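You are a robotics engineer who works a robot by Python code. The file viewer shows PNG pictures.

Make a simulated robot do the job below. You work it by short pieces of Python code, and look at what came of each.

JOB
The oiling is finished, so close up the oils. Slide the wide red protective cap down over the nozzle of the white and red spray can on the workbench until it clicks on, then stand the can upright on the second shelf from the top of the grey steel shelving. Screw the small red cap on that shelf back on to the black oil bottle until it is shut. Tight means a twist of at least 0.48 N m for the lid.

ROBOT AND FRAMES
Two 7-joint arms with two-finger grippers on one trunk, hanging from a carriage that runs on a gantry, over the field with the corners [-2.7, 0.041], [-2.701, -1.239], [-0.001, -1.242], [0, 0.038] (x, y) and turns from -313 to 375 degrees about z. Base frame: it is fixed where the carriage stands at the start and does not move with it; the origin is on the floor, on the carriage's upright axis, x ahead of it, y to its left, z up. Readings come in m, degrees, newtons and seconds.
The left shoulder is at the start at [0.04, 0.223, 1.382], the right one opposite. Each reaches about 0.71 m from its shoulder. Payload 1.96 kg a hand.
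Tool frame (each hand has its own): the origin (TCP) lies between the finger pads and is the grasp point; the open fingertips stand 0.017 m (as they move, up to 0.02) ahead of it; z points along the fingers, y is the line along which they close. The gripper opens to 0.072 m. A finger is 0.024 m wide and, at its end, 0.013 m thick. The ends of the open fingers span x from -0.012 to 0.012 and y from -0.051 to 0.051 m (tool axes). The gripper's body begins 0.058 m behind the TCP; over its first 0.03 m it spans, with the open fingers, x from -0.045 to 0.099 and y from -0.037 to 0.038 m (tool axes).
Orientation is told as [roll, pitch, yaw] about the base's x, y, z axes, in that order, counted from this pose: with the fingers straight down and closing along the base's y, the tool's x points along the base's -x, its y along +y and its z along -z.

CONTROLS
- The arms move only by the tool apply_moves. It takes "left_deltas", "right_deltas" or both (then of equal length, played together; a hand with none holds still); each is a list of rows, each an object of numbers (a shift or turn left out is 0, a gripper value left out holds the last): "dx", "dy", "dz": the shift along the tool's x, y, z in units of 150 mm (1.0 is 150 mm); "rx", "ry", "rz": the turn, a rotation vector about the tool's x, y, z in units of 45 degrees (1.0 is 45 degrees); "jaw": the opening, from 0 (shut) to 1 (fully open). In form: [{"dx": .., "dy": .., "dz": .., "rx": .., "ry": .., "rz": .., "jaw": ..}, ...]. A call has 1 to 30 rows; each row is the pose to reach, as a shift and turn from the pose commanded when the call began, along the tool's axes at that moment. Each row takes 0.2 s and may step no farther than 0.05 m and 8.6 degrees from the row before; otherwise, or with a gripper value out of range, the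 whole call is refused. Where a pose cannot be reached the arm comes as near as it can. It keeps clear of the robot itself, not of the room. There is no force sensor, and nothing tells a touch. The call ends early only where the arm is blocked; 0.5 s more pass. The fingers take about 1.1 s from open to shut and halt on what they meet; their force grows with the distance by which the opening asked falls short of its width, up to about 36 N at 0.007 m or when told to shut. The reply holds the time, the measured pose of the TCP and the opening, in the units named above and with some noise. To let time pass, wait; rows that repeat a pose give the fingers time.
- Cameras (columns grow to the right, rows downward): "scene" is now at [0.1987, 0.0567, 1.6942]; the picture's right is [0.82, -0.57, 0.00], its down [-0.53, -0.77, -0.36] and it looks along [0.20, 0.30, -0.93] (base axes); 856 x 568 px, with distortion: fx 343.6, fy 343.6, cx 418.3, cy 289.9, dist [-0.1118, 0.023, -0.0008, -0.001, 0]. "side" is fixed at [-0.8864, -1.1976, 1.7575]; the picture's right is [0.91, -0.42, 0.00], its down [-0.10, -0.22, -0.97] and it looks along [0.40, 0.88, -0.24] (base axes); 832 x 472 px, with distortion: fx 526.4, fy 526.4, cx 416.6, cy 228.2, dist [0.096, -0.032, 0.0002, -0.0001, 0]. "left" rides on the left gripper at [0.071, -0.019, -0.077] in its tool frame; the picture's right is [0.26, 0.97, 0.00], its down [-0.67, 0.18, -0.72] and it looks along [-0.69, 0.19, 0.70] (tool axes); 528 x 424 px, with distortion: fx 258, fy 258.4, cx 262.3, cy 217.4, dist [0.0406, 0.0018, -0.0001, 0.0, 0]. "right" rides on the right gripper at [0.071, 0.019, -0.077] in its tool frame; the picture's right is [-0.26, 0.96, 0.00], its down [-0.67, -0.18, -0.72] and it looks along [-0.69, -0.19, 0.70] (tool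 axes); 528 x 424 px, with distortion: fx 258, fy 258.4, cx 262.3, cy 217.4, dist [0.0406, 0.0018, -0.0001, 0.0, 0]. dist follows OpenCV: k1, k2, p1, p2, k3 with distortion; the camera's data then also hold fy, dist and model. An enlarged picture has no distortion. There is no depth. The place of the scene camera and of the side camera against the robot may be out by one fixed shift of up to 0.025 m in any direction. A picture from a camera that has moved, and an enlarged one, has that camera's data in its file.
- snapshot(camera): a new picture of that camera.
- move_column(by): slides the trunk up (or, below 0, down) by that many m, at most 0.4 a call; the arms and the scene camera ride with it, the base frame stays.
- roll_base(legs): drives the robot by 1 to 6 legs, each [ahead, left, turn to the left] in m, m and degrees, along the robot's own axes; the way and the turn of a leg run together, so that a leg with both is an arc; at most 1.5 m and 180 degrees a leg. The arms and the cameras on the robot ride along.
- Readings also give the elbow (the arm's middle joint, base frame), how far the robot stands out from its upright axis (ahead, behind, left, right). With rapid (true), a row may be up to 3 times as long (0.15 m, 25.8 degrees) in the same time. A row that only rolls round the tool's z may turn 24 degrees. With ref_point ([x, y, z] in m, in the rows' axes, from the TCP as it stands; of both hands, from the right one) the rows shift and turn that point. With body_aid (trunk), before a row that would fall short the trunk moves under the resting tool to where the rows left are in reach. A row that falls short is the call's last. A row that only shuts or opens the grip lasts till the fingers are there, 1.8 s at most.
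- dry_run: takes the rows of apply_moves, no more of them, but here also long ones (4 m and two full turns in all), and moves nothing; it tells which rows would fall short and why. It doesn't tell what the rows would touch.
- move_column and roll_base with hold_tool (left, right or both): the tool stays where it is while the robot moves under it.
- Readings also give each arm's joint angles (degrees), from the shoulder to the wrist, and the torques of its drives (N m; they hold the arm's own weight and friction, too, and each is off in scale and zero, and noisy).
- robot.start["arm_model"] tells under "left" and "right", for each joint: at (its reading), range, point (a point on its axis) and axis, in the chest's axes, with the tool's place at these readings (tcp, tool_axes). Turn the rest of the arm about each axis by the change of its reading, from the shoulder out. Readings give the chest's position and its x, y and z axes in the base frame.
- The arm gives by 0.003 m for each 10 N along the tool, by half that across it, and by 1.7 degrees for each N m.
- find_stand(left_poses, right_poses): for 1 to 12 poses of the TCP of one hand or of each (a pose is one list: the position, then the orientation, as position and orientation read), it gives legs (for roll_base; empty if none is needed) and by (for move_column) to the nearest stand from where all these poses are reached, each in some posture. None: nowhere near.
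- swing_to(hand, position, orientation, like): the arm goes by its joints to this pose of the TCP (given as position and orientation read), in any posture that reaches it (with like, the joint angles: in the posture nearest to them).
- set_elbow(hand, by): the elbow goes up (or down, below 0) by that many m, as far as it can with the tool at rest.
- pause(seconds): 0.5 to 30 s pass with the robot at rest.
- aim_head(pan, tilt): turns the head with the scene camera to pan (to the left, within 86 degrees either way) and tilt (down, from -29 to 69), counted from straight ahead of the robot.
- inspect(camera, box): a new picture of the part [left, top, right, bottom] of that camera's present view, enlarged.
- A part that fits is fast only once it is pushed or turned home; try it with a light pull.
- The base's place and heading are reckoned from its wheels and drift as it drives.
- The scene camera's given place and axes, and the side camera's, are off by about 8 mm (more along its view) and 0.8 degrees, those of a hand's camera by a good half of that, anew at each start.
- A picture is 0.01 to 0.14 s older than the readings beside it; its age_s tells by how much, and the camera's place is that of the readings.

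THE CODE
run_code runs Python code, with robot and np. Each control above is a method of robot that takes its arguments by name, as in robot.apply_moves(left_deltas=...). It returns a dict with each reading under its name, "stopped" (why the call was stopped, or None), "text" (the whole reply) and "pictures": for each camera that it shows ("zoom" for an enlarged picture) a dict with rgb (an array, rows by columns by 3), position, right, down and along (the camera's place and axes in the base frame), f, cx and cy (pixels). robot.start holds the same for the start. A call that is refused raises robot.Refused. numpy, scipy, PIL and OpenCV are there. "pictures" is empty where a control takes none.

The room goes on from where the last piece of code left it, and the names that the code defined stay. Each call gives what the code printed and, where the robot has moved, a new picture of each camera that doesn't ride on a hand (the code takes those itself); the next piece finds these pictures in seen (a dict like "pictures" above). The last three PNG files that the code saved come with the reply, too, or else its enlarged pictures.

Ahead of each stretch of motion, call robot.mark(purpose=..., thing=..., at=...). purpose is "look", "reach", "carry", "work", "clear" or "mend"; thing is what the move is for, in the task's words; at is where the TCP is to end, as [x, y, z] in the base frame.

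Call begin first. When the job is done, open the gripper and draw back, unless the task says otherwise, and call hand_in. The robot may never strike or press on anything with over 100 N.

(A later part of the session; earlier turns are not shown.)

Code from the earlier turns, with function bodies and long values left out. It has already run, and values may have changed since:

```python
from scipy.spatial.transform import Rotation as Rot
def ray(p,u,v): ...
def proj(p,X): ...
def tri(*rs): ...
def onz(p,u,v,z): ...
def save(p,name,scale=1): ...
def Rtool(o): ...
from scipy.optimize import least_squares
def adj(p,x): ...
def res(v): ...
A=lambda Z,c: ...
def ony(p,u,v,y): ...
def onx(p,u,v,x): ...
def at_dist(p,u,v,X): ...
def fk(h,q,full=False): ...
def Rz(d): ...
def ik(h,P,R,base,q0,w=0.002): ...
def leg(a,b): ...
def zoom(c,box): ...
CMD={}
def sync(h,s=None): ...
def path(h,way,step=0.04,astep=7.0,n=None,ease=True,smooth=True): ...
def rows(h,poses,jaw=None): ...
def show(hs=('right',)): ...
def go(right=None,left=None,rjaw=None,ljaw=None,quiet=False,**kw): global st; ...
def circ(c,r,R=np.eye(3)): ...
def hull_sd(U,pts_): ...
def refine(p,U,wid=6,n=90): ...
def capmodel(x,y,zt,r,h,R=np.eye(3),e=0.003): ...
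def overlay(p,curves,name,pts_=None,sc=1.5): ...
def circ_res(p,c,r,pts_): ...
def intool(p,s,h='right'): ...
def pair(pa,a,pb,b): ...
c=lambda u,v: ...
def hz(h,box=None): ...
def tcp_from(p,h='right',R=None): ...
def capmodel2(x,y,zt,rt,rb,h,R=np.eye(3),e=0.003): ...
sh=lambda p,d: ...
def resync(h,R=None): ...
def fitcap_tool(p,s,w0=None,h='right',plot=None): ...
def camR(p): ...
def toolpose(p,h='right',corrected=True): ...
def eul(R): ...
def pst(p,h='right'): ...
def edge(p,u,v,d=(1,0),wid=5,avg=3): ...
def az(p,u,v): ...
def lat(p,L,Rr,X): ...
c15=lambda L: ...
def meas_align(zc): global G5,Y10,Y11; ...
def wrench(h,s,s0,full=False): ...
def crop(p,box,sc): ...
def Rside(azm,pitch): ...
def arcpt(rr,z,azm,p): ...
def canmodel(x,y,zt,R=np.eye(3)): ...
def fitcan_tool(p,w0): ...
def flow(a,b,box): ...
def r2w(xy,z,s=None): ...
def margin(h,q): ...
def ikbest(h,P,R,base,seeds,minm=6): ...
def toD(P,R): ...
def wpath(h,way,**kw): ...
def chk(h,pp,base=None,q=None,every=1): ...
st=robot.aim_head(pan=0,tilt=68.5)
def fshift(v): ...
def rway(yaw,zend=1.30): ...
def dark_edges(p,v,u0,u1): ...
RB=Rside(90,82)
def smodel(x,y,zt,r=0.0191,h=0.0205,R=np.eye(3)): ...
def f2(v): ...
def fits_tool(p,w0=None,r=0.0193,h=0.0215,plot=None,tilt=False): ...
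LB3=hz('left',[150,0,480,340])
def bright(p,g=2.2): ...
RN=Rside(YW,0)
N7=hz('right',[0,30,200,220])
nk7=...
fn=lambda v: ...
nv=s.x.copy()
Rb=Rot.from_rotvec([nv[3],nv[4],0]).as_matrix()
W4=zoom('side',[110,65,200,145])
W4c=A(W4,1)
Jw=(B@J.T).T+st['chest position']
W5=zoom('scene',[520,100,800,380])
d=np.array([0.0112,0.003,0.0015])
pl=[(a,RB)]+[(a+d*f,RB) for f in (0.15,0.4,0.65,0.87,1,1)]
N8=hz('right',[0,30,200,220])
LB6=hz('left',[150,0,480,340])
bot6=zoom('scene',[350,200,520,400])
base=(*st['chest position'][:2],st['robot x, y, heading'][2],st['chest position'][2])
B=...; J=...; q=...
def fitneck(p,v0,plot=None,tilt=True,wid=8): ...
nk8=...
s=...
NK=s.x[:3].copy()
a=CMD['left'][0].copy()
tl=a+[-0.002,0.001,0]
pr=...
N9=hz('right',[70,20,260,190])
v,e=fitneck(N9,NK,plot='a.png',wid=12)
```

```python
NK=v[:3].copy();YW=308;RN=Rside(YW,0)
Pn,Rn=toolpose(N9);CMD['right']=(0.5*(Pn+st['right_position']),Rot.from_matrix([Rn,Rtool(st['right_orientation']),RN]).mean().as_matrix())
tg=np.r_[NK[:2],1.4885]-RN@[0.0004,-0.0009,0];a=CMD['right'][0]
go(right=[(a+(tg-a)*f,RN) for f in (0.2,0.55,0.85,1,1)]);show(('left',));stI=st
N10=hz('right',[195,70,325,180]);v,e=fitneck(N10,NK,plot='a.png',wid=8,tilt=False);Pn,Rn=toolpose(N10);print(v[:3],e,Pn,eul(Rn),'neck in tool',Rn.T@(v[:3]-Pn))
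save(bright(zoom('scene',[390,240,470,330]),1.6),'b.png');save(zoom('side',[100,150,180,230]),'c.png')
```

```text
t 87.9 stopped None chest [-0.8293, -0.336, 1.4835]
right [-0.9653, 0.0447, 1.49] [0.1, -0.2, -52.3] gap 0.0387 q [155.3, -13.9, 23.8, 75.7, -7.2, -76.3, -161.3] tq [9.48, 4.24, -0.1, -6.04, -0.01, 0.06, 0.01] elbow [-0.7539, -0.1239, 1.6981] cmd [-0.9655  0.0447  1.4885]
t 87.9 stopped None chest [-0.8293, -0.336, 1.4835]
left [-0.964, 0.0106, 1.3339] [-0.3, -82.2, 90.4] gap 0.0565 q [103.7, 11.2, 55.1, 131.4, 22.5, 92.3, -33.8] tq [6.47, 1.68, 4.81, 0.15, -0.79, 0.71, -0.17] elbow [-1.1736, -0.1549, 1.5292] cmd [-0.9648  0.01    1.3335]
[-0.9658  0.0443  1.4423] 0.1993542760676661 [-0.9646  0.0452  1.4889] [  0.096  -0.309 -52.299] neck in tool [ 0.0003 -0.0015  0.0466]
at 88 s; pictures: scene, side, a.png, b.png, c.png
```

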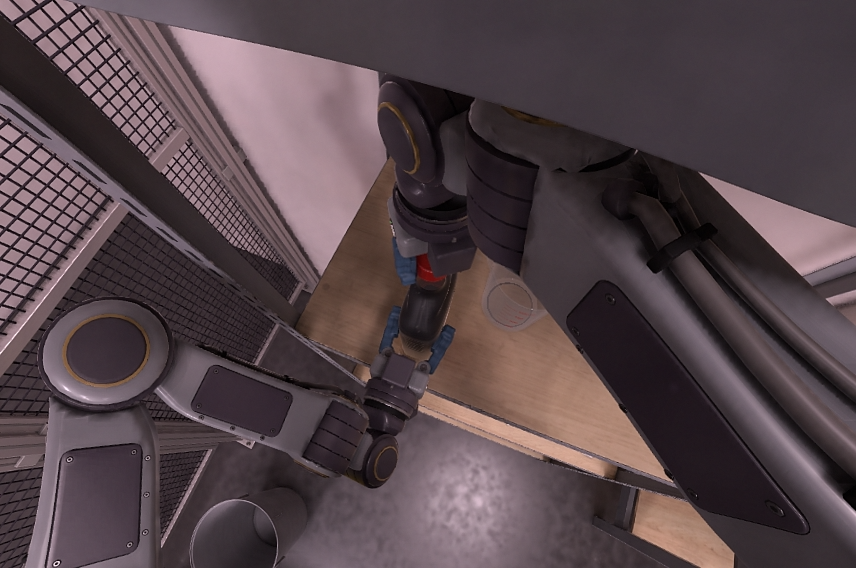

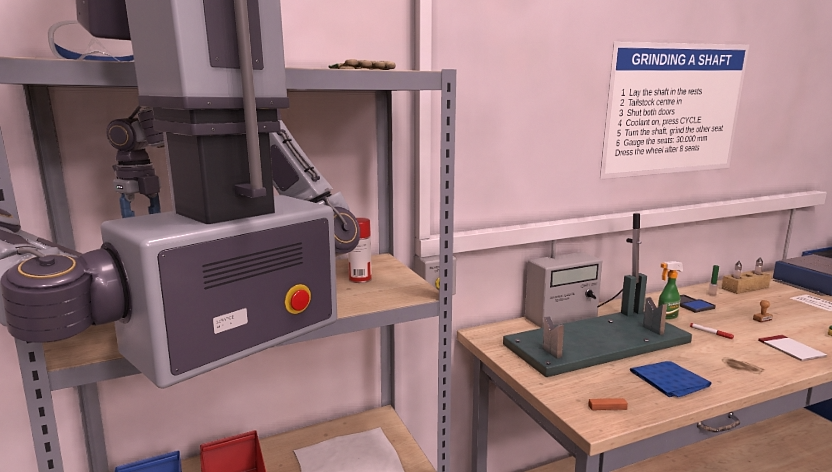

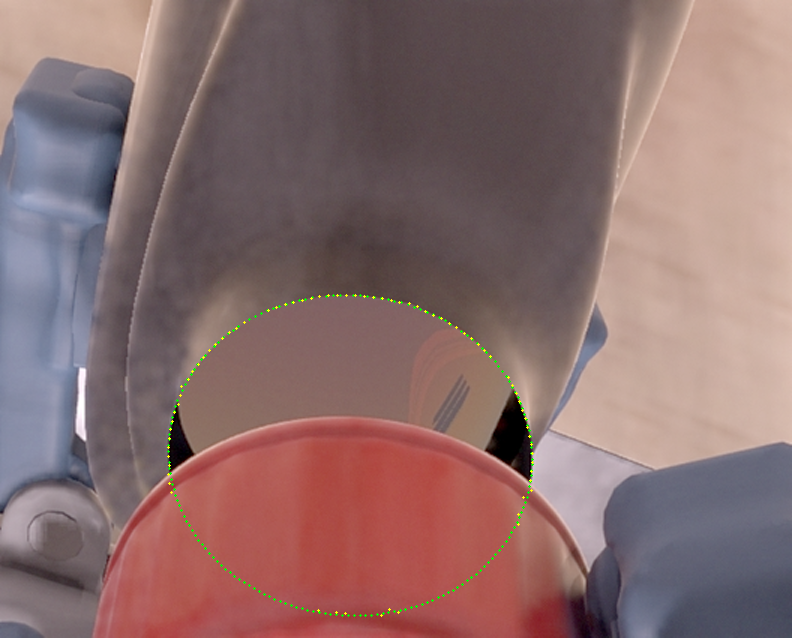

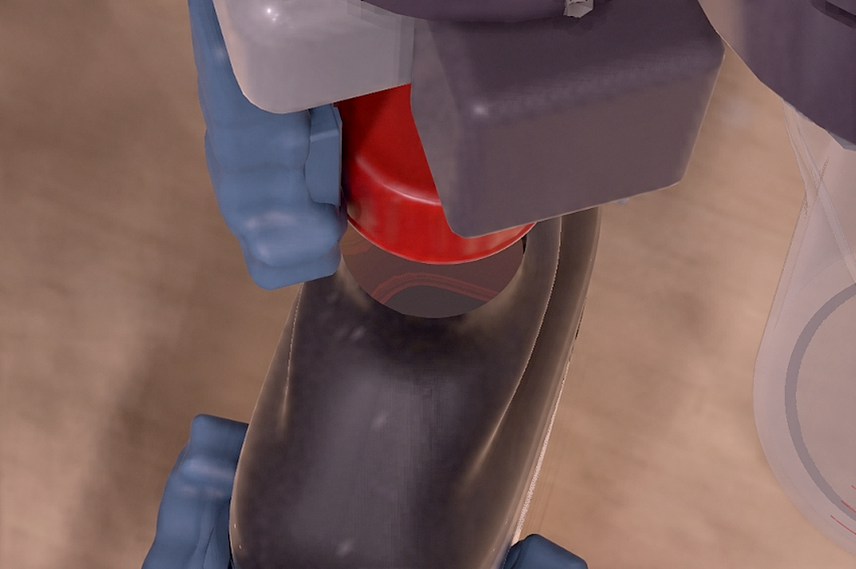

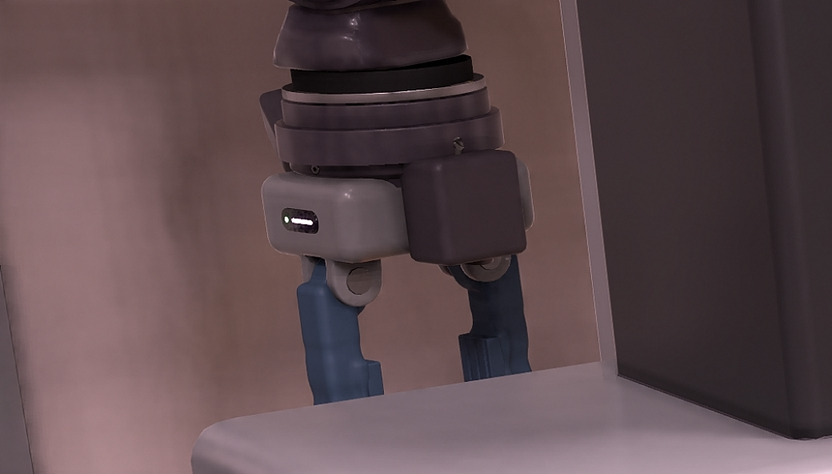

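```python
robot.mark(purpose='work',thing='small red cap on to the black oil bottle',at=[NK[0],NK[1],1.466])
xy=CMD['right'][0][:2]+(RN@[0,-0.0005,0])[:2]
go(right=[(np.r_[xy,z],RN) for z in (1.486,1.482,1.478,1.475,1.473)]);stJ=st
print('F',wrench('right',st,stI));z=1.473
for i in range(5):
    F=wrench('right',st,stI)
    if F[2]<-6 or st['right_position'][2]-z>0.0035: break
    z-=0.003;go(right=[(np.r_[xy,z],RN)]);print('F',wrench('right',st,stI))
show(('left',))
N11=hz('right',[195,90,325,200]);save(bright(N11),'a.png',1.5);print(pst(N11));save(bright(zoom('scene',[390,240,470,330]),1.6),'b.png')
```

```text
t 89.3 stopped None chest [-0.8293, -0.336, 1.4835]
right [-0.9663, 0.0457, 1.4739] [0.1, -0.2, -52.3] gap 0.0387 q [154.7, -14.5, 23.5, 77.7, -7.5, -73.6, -161.2] tq [9.35, 4.53, -0.31, -5.34, -0.05, 0.01, 0.01] elbow [-0.756, -0.1263, 1.7] cmd [-0.9659  0.0444  1.473 ]
F [ 0.3923 -0.1937 -1.1581]
t 90.0 stopped None chest [-0.8293, -0.3358, 1.4836]
right [-0.9658, 0.0455, 1.4722] [0.0, -0.2, -52.3] gap 0.0387 q [154.6, -14.6, 23.4, 77.8, -7.6, -73.3, -161.2] tq [7.53, 3.04, -0.07, -3.69, -0.1, 0.07, -0.02] elbow [-0.7582, -0.1236, 1.6959] cmd [-0.9659  0.0444  1.47  ]
F [-0.1269 -0.4565 -7.1033]
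t 90.0 stopped None chest [-0.8293, -0.3358, 1.4836]
left [-0.9641, 0.0105, 1.3339] [-0.2, -82.2, 90.4] gap 0.0565 q [103.6, 11.1, 55.0, 131.4, 22.5, 92.4, -33.8] tq [6.87, 1.65, 4.61, -0.13, -0.8, 0.57, 0.16] elbow [-1.1736, -0.1549, 1.5292] cmd [-0.9648  0.01    1.3335]
{'right_position': array([-0.9663,  0.0464,  1.4741]), 'right_orientation': array([  0.1415,  -0.2411, -52.2926])}
at 90 s; pictures: scene, side, a.png, b.png
```

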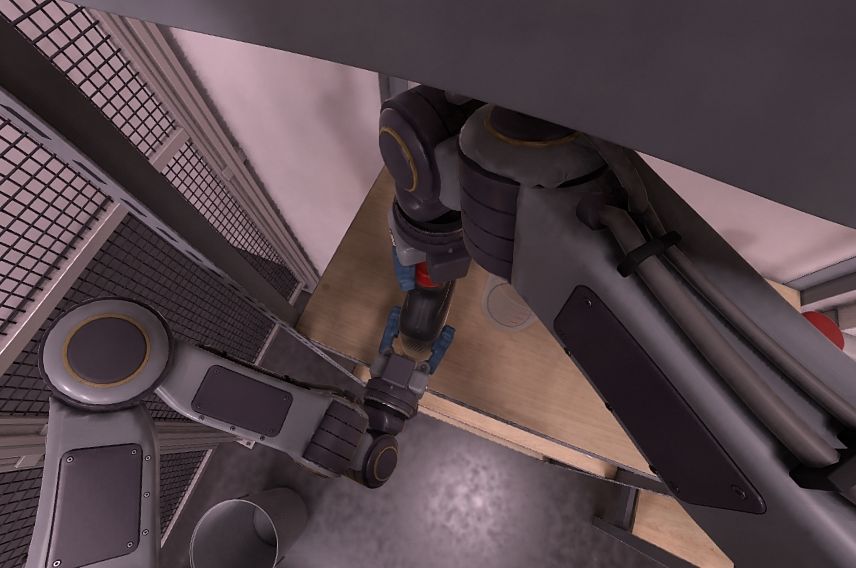

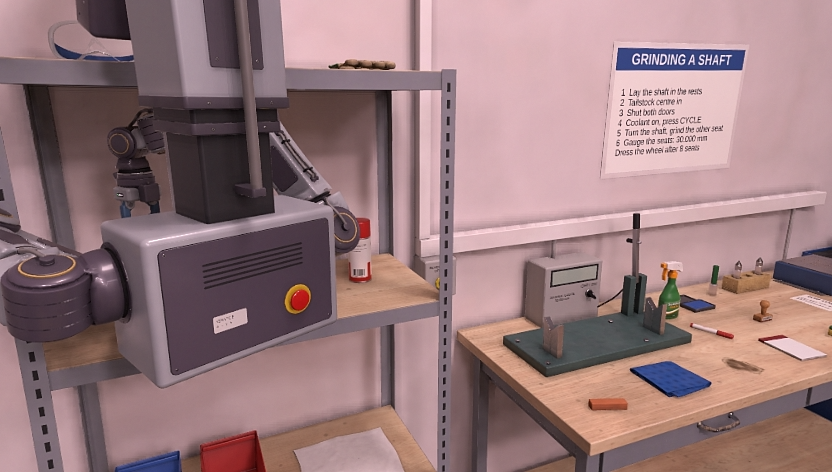

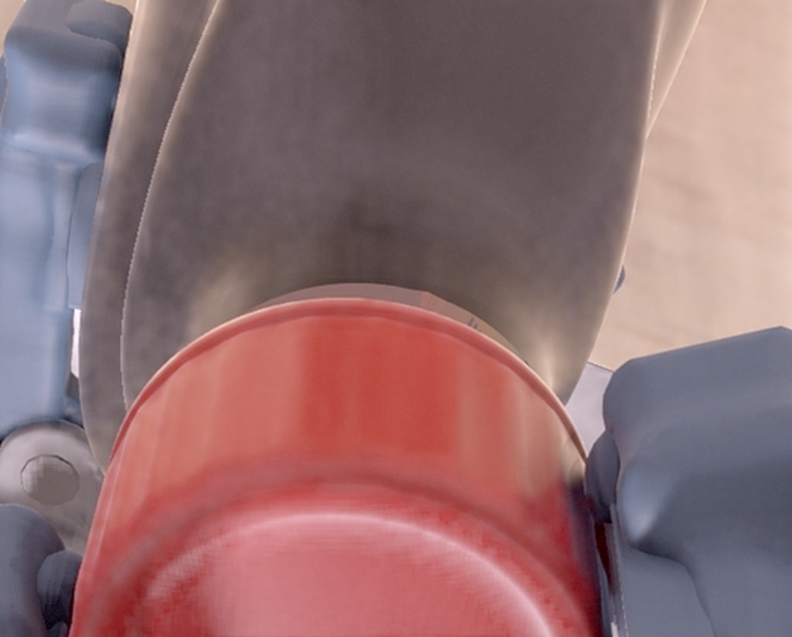

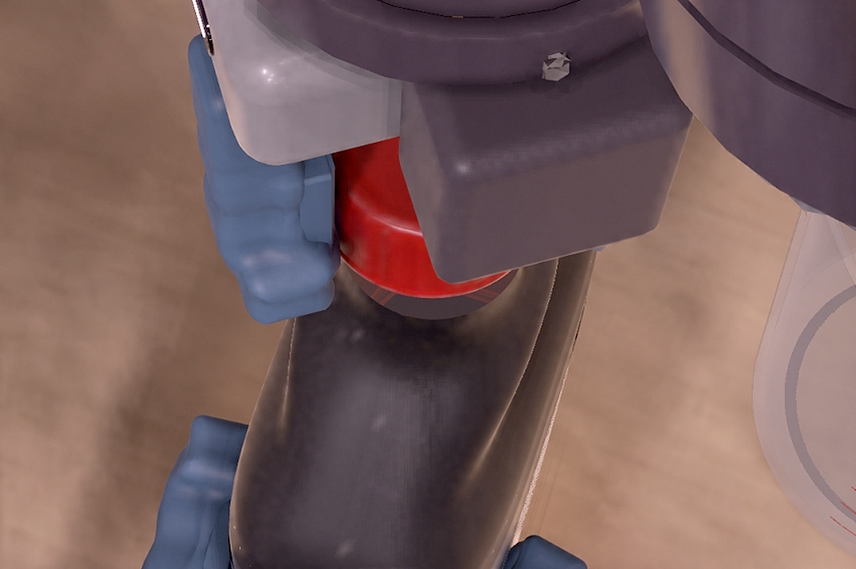

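```python
robot.mark(purpose='work',thing='screw the small red cap on to the black oil bottle',at=[NK[0],NK[1],1.464])
ZC=1.470;TURN=0;LOG=[]
def screw(deg,dz=0.0,per=8.4,quiet=False):
    global YW,ZC,TURN
    n=int(np.ceil(abs(deg)/per));f=np.arange(1,n+1)/n
    pr=[(np.r_[xy,ZC+dz*k],Rside(YW-deg*k,0)) for k in f]
    go(right=pr,quiet=True);YW-=deg;ZC+=dz;TURN+=deg
    F=wrench('right',st,stI);o=st['right_orientation']
    print(f"turn {TURN} zc {ZC:.4f} pos {st['right_position']} ori {o} lag {((o[2]-YW+180)%360-180):.1f} j7 {st['right_joint angles'][6]} tq7 {st['right_joint torques'][6]} F {F.round(1)} gap {st['right_finger_gap']} | L {st['left_position']} {st['left_finger_gap']} tq {st['left_joint torques'][3:]}",st['stopped'])
    LOG.append((TURN,st['right_position'][2],st['right_joint torques'][6]))
screw(84,-0.0012)
N12=hz('right',[170,90,350,260]);save(bright(N12),'a.png',1.5);print(pst(N12));save(bright(zoom('scene',[390,240,470,330]),1.6),'b.png')
```

```text
turn 84 zc 1.4688 pos [-0.9657, 0.0462, 1.4684] ori [-0.1, 0.1, -136.2] lag -0.2 j7 -98.2 tq7 0.07 F [3.6 1.  0. ] gap 0.0387 | L [-0.9636, 0.0107, 1.3341] 0.0565 tq [-0.16, -0.81, 0.8, 0.38] None
{'right_position': array([-0.9654,  0.0449,  1.469 ]), 'right_orientation': array([   0.0658,    0.0324, -136.0376])}
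at 93 s; pictures: scene, side, a.png, b.png
```

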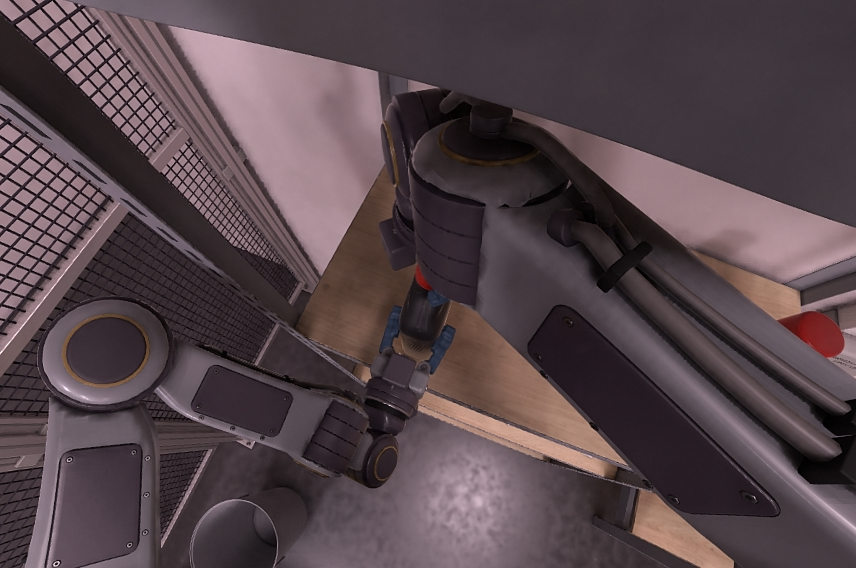

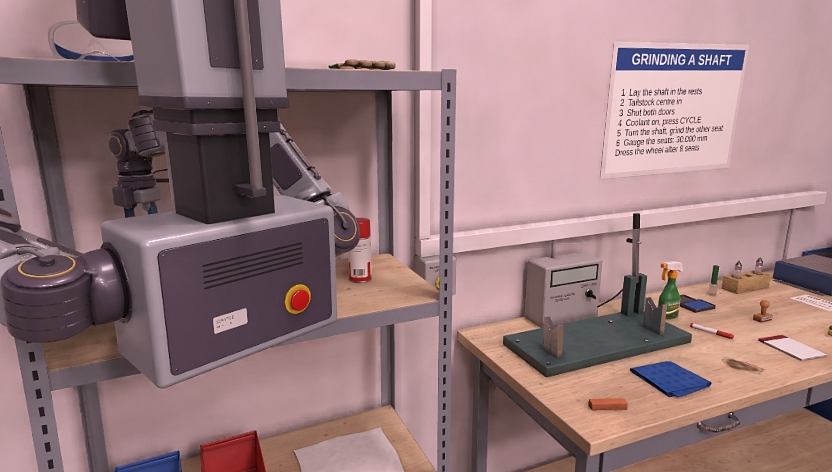

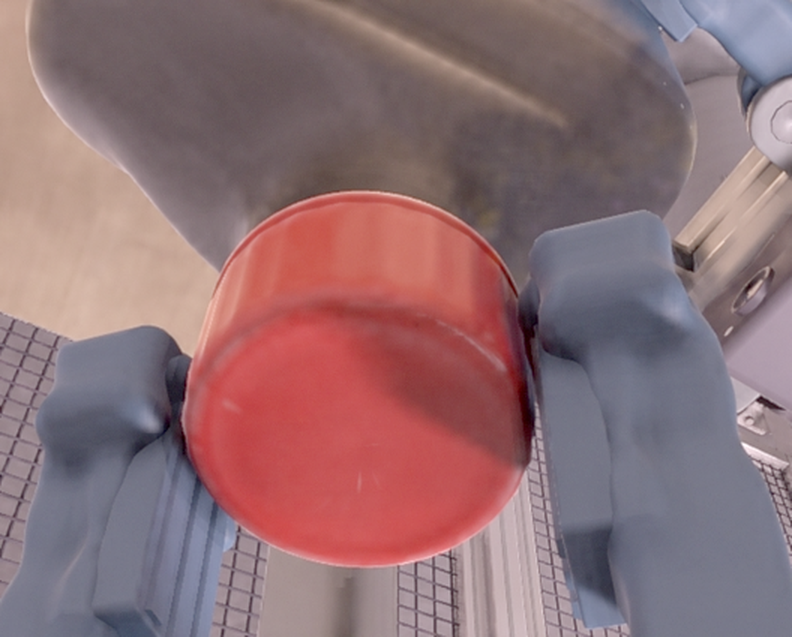

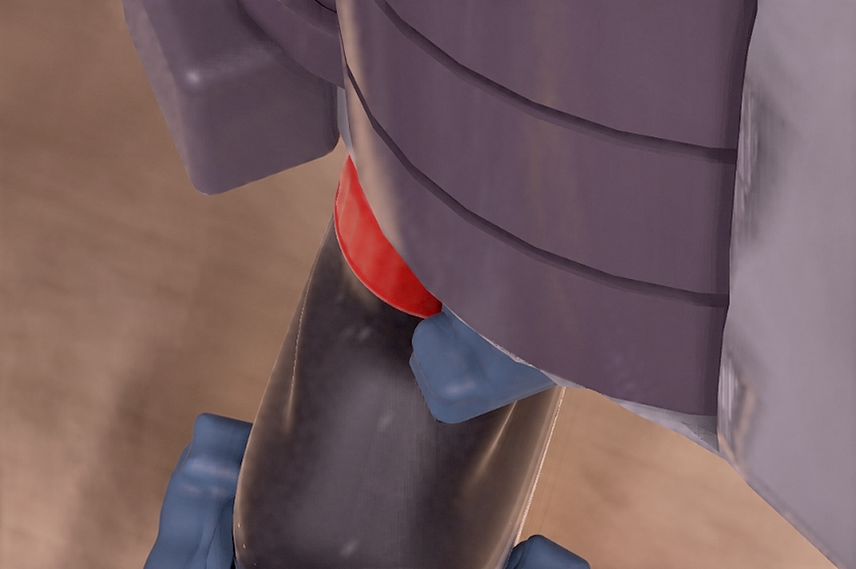

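```python
xy=xy+[-0.0006,-0.0002]
screw(84,-0.003)
N13=hz('right',[170,90,350,260]);save(bright(N13),'a.png',1.5);print(pst(N13));save(bright(zoom('scene',[390,240,470,330]),1.6),'b.png')
```

```text
turn 168 zc 1.4658 pos [-0.9656, 0.0458, 1.4675] ori [-0.1, -0.3, 139.8] lag -0.2 j7 -38.9 tq7 0.09 F [ 3.5 -5.4 -1.2] gap 0.0387 | L [-0.9649, 0.0096, 1.3332] 0.0565 tq [-0.95, -1.01, 0.96, 0.23] None
{'right_position': array([-0.9658,  0.0462,  1.4673]), 'right_orientation': array([  0.0152,  -0.3652, 139.9061])}
at 95 s; pictures: scene, side, a.png, b.png
```

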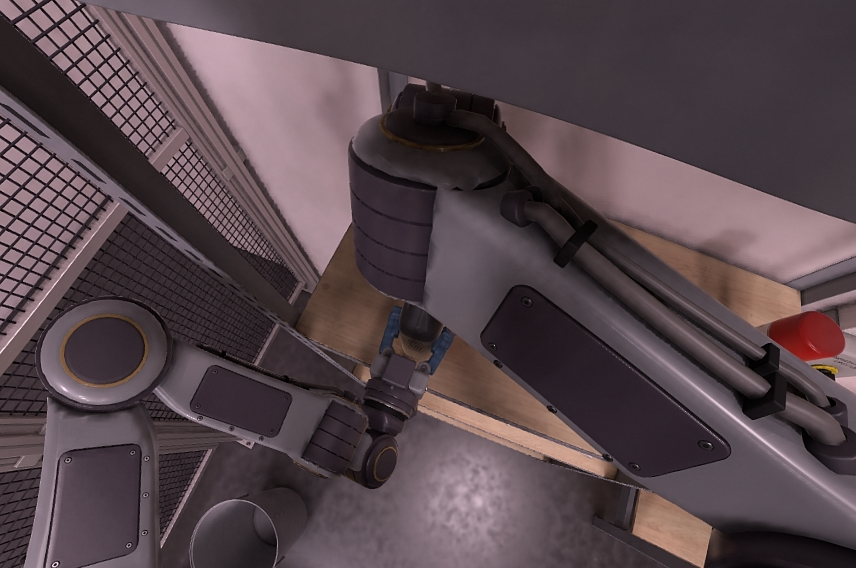

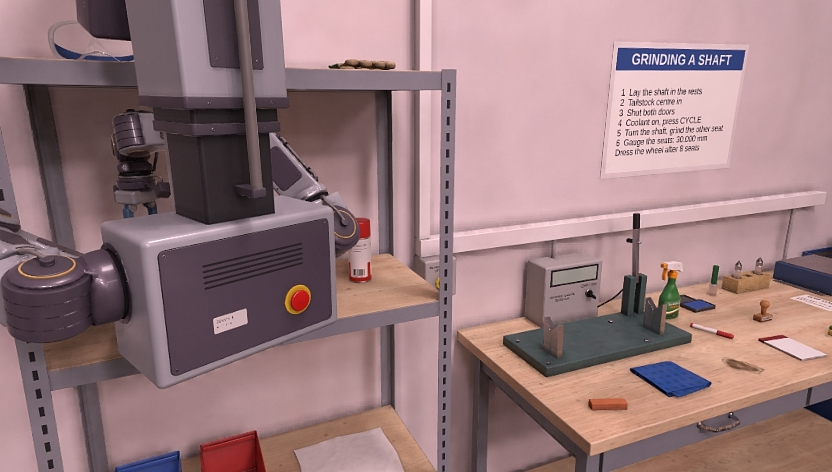

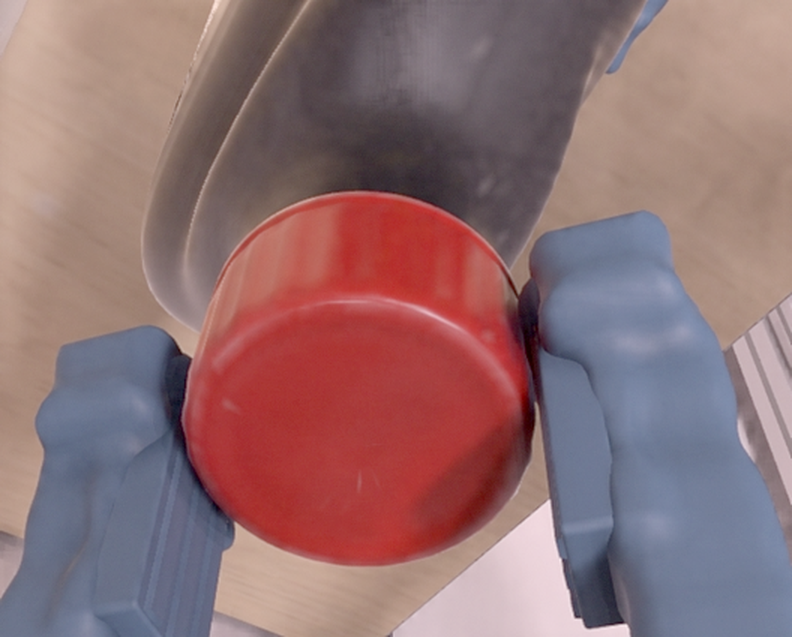

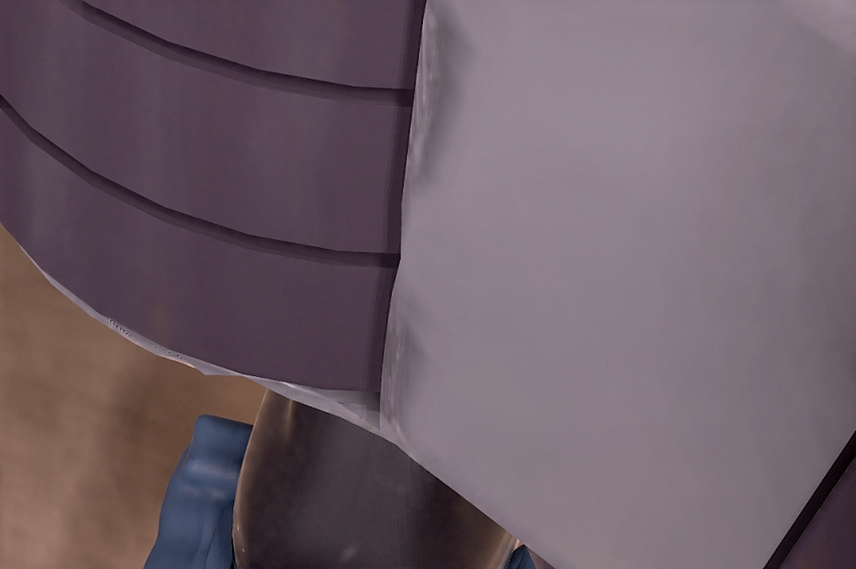

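```python
def joints(h='right'):
    p,R,J,Ax=fk(h,st[h+'_joint angles'],True);B=np.array(st['chest axes']).T;Jw=(B@J.T).T+st['chest position'];print(st[h+'_joint angles'],'elbow',Jw[3].round(3),'j5',Jw[4].round(3),[l for l in st['text'].split('\n') if 'allow' in l])
joints()
screw(84,-0.0008);joints()
while TURN<330 and st['right_joint torques'][6]<0.16 and st['stopped'] is None:
    screw(42,-0.0005);joints()
N14=hz('right',[170,90,350,260]);save(bright(N14),'a.png',1.5);print(pst(N14));save(zoom('side',[100,65,200,230]),'b.png')
```

```text
[145.1, -10.8, 47.2, 69.7, 58.2, -68.1, -38.9] elbow [-0.763 -0.092  1.678] j5 [-0.954 -0.017  1.665] ["right joints allow a turn about the tool's z of: [230.0, -160.0]"]
turn 252 zc 1.4650 pos [-0.9663, 0.0447, 1.466] ori [-0.1, -0.4, 55.6] lag -0.4 j7 37.3 tq7 0.07 F [ 0.1 -7.   0.4] gap 0.0387 | L [-0.9652, 0.0086, 1.3348] 0.0565 tq [-0.89, -0.85, 0.74, -0.02] None
[142.1, -11.5, 50.6, 65.9, 68.8, -65.9, 37.3] elbow [-0.77  -0.086  1.671] j5 [-0.964 -0.018  1.665] ["right joints allow a turn about the tool's z of: [140.0, -190.0]"]
turn 294 zc 1.4645 pos [-0.966, 0.0443, 1.4662] ori [0.1, -0.4, 13.8] lag -0.2 j7 78.3 tq7 0.01 F [-2.  -4.8 -0. ] gap 0.0387 | L [-0.9653, 0.0101, 1.3332] 0.0565 tq [-0.31, -0.79, 0.49, -0.15] None
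[142.1, -11.8, 50.7, 65.3, 69.8, -66.1, 78.3] elbow [-0.77  -0.088  1.67 ] j5 [-0.964 -0.019  1.666] ["right joints allow a turn about the tool's z of: [100.0, -180.0]"]
turn 336 zc 1.4640 pos [-0.9647, 0.0464, 1.4647] ori [0.3, -0.3, -28.2] lag -0.2 j7 120.7 tq7 0.05 F [-2.6 -3.   0.4] gap 0.0387 | L [-0.9656, 0.0116, 1.3333] 0.0565 tq [-0.17, -0.84, 0.61, -0.28] None
[142.1, -12.0, 50.2, 65.2, 69.0, -66.6, 120.7] elbow [-0.771 -0.088  1.67 ] j5 [-0.964 -0.018  1.665] ["right joints allow a turn about the tool's z of: [60.0, -180.0]"]
{'right_position': array([-0.9661,  0.0457,  1.4652]), 'right_orientation': array([  0.3293,  -0.3144, -28.1362])}
at 101 s; pictures: scene, side, a.png, b.png
```

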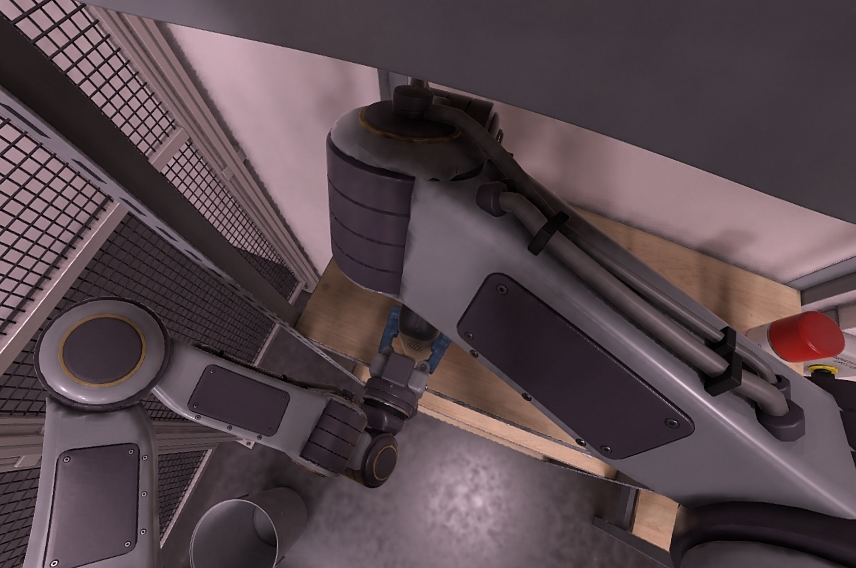

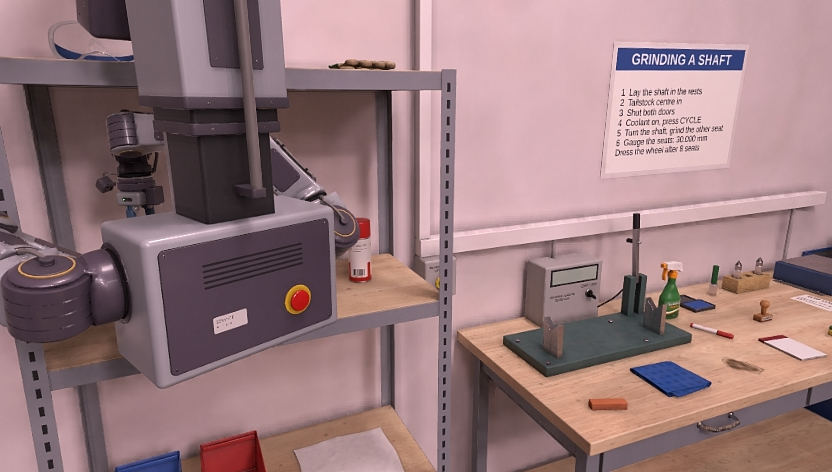

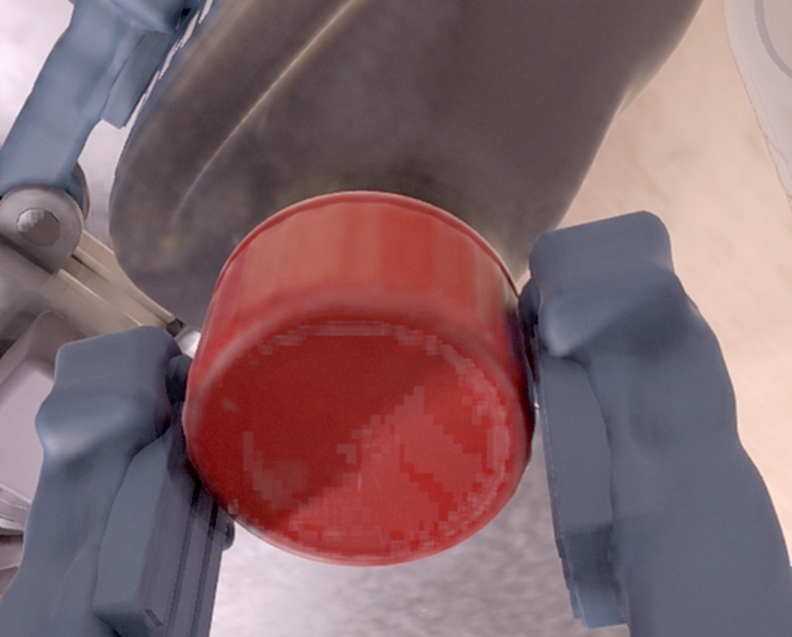

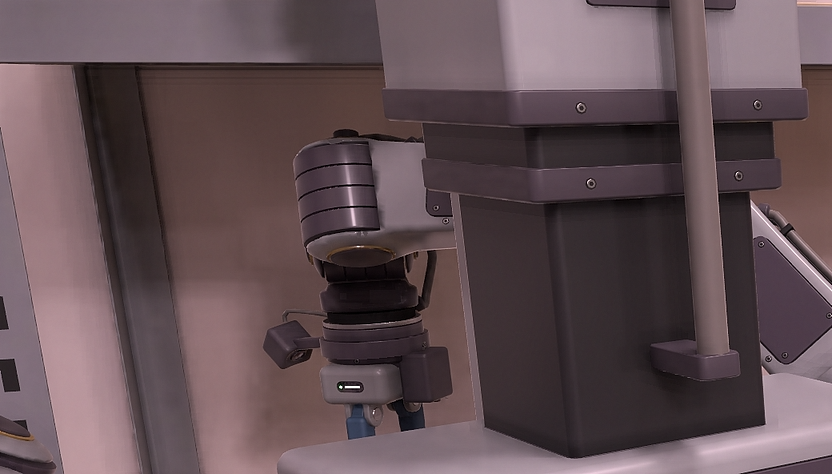

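```python
while st['right_joint angles'][6]<156 and st['right_joint torques'][6]<0.16 and st['stopped'] is None:
    screw(16,-0.0003)
joints()
N15=hz('right',[170,90,350,260]);save(bright(N15),'a.png',1.5);print(pst(N15))
```

```text
turn 352 zc 1.4637 pos [-0.966, 0.0457, 1.4647] ori [0.3, -0.3, -44.0] lag 0.0 j7 135.8 tq7 0.03 F [-2.3 -0.7  0.1] gap 0.0387 | L [-0.9655, 0.0117, 1.3333] 0.0565 tq [0.02, -0.8, 0.45, -0.25] None
turn 368 zc 1.4634 pos [-0.9659, 0.0455, 1.4648] ori [0.2, -0.3, -59.9] lag 0.1 j7 149.4 tq7 0.02 F [-0.1 -1.4 -0.4] gap 0.0387 | L [-0.9653, 0.0118, 1.3332] 0.0565 tq [-0.16, -0.87, 0.64, 0.02] None
turn 384 zc 1.4631 pos [-0.9655, 0.0444, 1.4627] ori [0.3, -0.3, -76.0] lag 0.0 j7 164.6 tq7 0.03 F [-0.2 -1.2 -0.1] gap 0.0387 | L [-0.9653, 0.0119, 1.3332] 0.0565 tq [-0.01, -0.88, 0.89, -0.15] None
[140.2, -12.0, 52.5, 63.1, 74.3, -64.9, 164.6] elbow [-0.773 -0.084  1.665] j5 [-0.968 -0.018  1.666] ["right joints allow a turn about the tool's z of: [10.0, -200.0]"]
{'right_position': array([-0.9658,  0.046 ,  1.4643]), 'right_orientation': array([  0.3327,  -0.4636, -75.8441])}
at 104 s; pictures: scene, side, a.png
```

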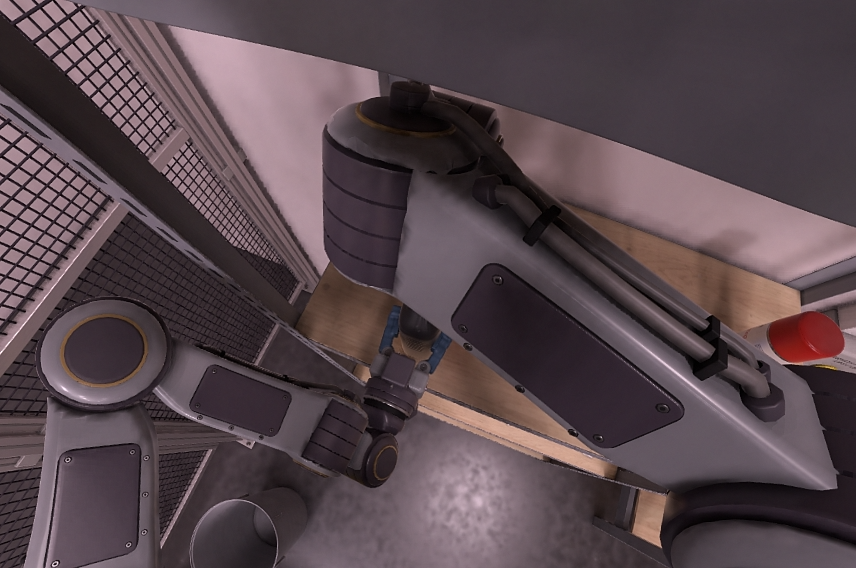

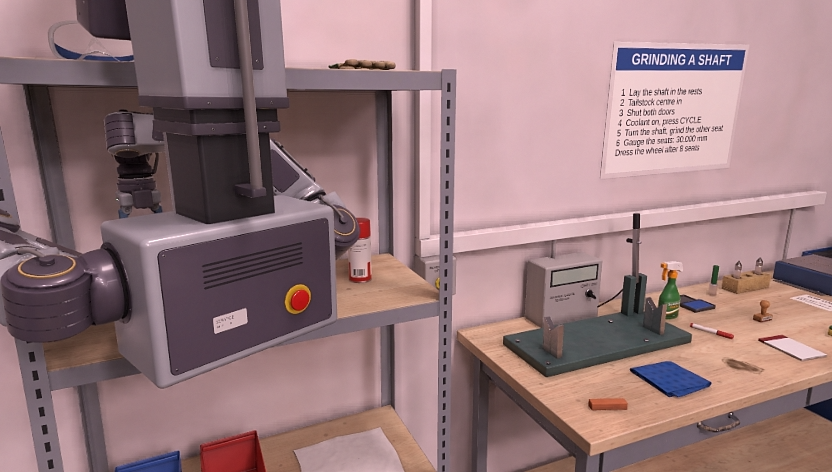

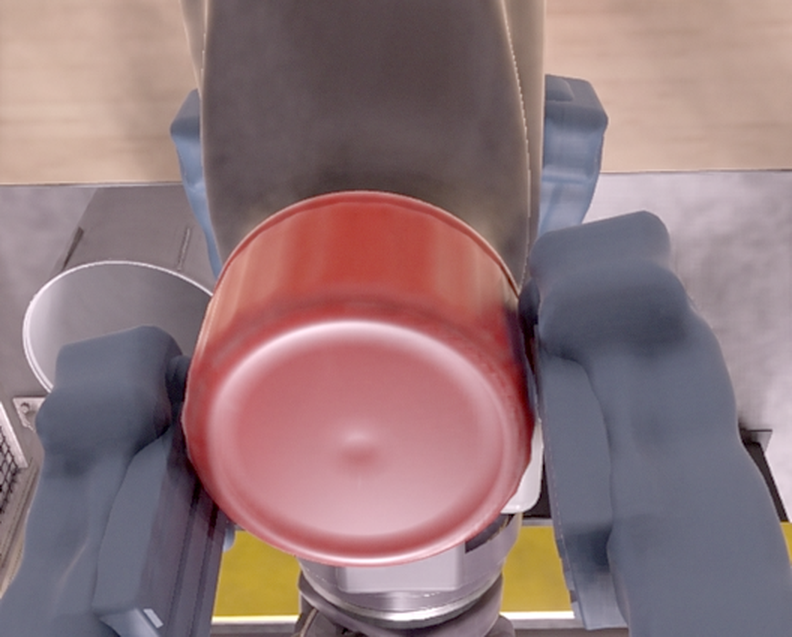

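```python
stK=st;RK=Rside(YW,0)
go(right=[(np.r_[xy,ZC-0.0015],RK),(np.r_[xy,ZC-0.003],RK),(np.r_[xy,ZC-0.003],RK)]);print('F',wrench('right',st,stK))
N16=hz('right',[170,90,350,260]);print(pst(N16));save(np.hstack([bright(N15),bright(N16)]),'a.png');print(flow(N15,N16,(100,0,420,110)))
```

```text
t 104.8 stopped None chest [-0.8295, -0.337, 1.4837]
right [-0.9657, 0.0451, 1.4596] [0.3, -0.2, -76.0] gap 0.0387 q [139.8, -11.7, 53.2, 63.6, 74.4, -63.9, 165.0] tq [9.92, 4.33, 2.24, -4.26, -0.03, -0.04, 0.03] elbow [-0.7728, -0.083, 1.6626] cmd [-0.9665  0.0442  1.4601]
F [-0.3886 -0.4831 -1.1976]
{'right_position': array([-0.9661,  0.046 ,  1.4599]), 'right_orientation': array([  0.366 ,  -0.2939, -75.9697])}
((0.6696907366236644, 1.2697983460211901), 0.7870120757321517)
at 105 s; pictures: scene, side, a.png
```

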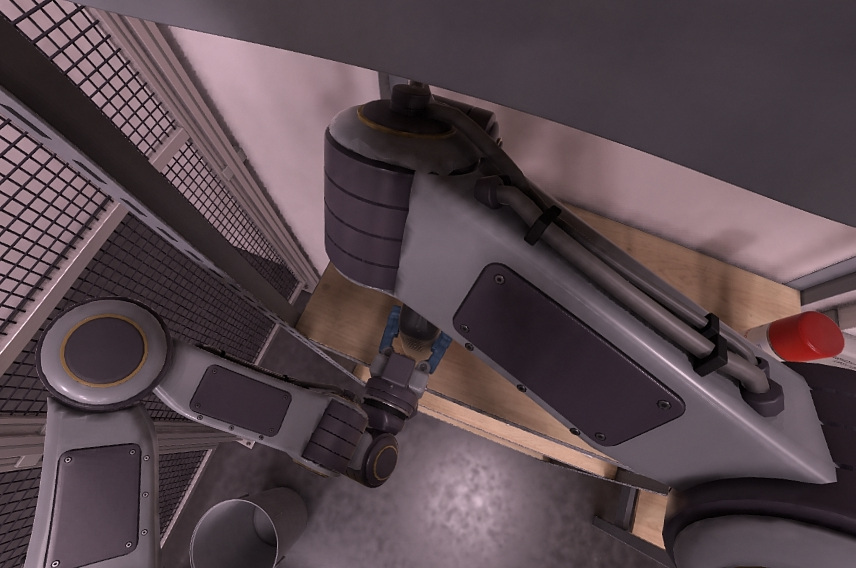

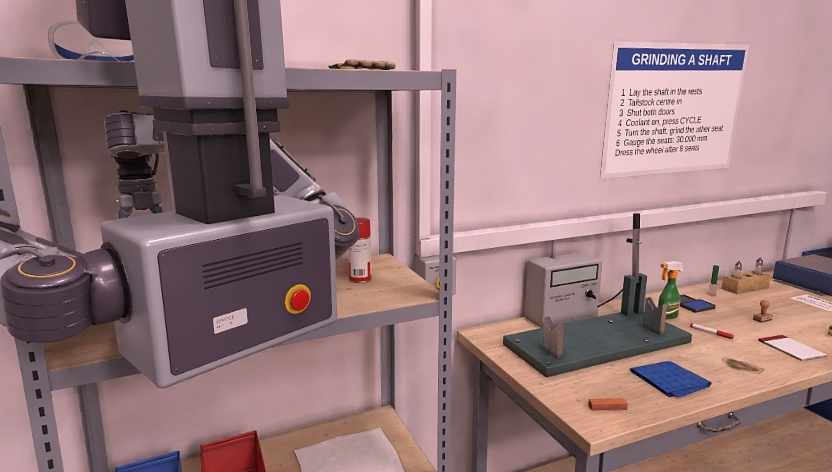

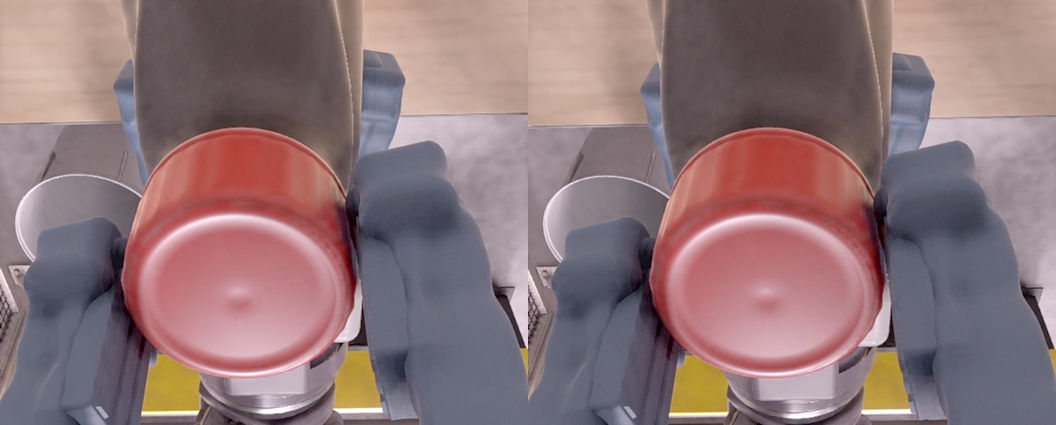

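```python
ZC-=0.003
for i in range(4):
    ZC-=0.003;go(right=[(np.r_[xy,ZC],RK)]);F=wrench('right',st,stK);print('F',F)
    if F[2]<-7 : break
show(('left',))
N17=hz('right',[170,90,350,260]);print(pst(N17));save(np.hstack([bright(N16),bright(N17)]),'a.png')
```

```text
t 105.4 stopped None chest [-0.8295, -0.3369, 1.4839]
right [-0.9657, 0.045, 1.4591] [0.5, -0.1, -76.0] gap 0.0387 q [139.7, -11.4, 53.7, 64.0, 74.5, -63.3, 165.3] tq [7.93, 3.64, 1.82, -2.78, -0.07, -0.01, 0.01] elbow [-0.7724, -0.0768, 1.6662] cmd [-0.9665  0.0442  1.4571]
F [-0.4792 -0.3185 -7.4092]
t 105.4 stopped None chest [-0.8295, -0.3369, 1.4839]
left [-0.9652, 0.012, 1.3332] [0.2, -81.8, 89.9] gap 0.0565 q [103.7, 11.4, 55.2, 131.4, 22.5, 91.9, -34.0] tq [6.98, 1.14, 4.98, 0.0, -0.76, 0.77, -0.01] elbow [-1.1751, -0.1546, 1.53] cmd [-0.9648  0.01    1.3335]
{'right_position': array([-0.9667,  0.0451,  1.4606]), 'right_orientation': array([  0.2552,  -0.0493, -75.968 ])}
at 105 s; pictures: scene, side, a.png
```

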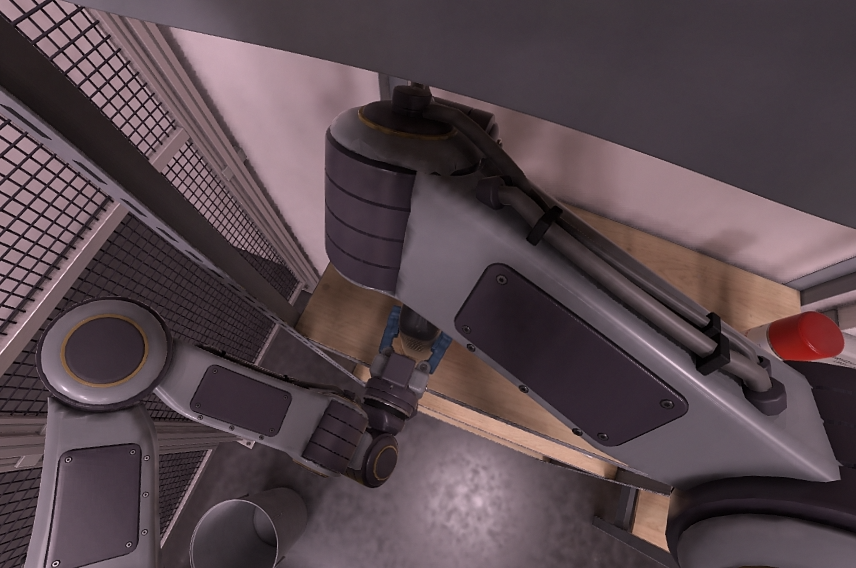

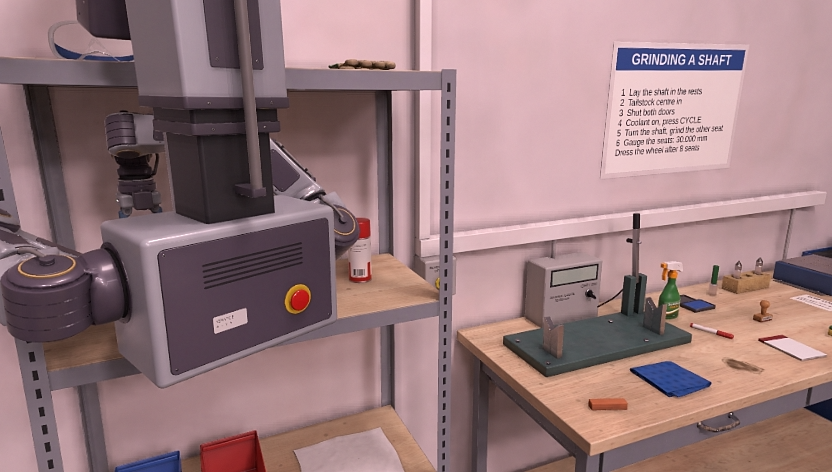

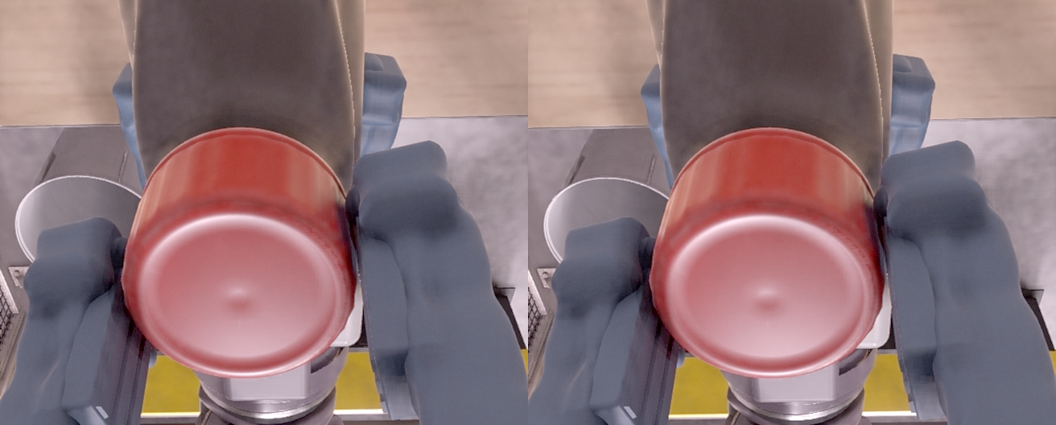

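```python
def rollrows(deg,per=22,dz=0.0,jaw=None):
    n=int(np.ceil(abs(deg)/per));out=[]
    for k in np.arange(1,n+1)/n:
        o=dict(rz=float(deg*k/45),dz=float(dz/0.15))
        if jaw is not None:o['jaw']=jaw
        out.append(o)
    return out
rw=[dict(dz=-0.002/0.15,jaw=0.0),dict(dz=-0.002/0.15,jaw=0.74),dict(dz=-0.0035/0.15,jaw=0.74)]+rollrows(-330,22,-0.0035,0.74)
for dg in(-330,-360,-380): print(dg,robot.dry_run(right_deltas=rw[:3]+rollrows(dg,22,-0.0035,0.74))['text'])
```

```text
-330 every row is in reach
-360 every row is in reach
-380 every row is in reach
at 105 s; pictures: scene, side
```

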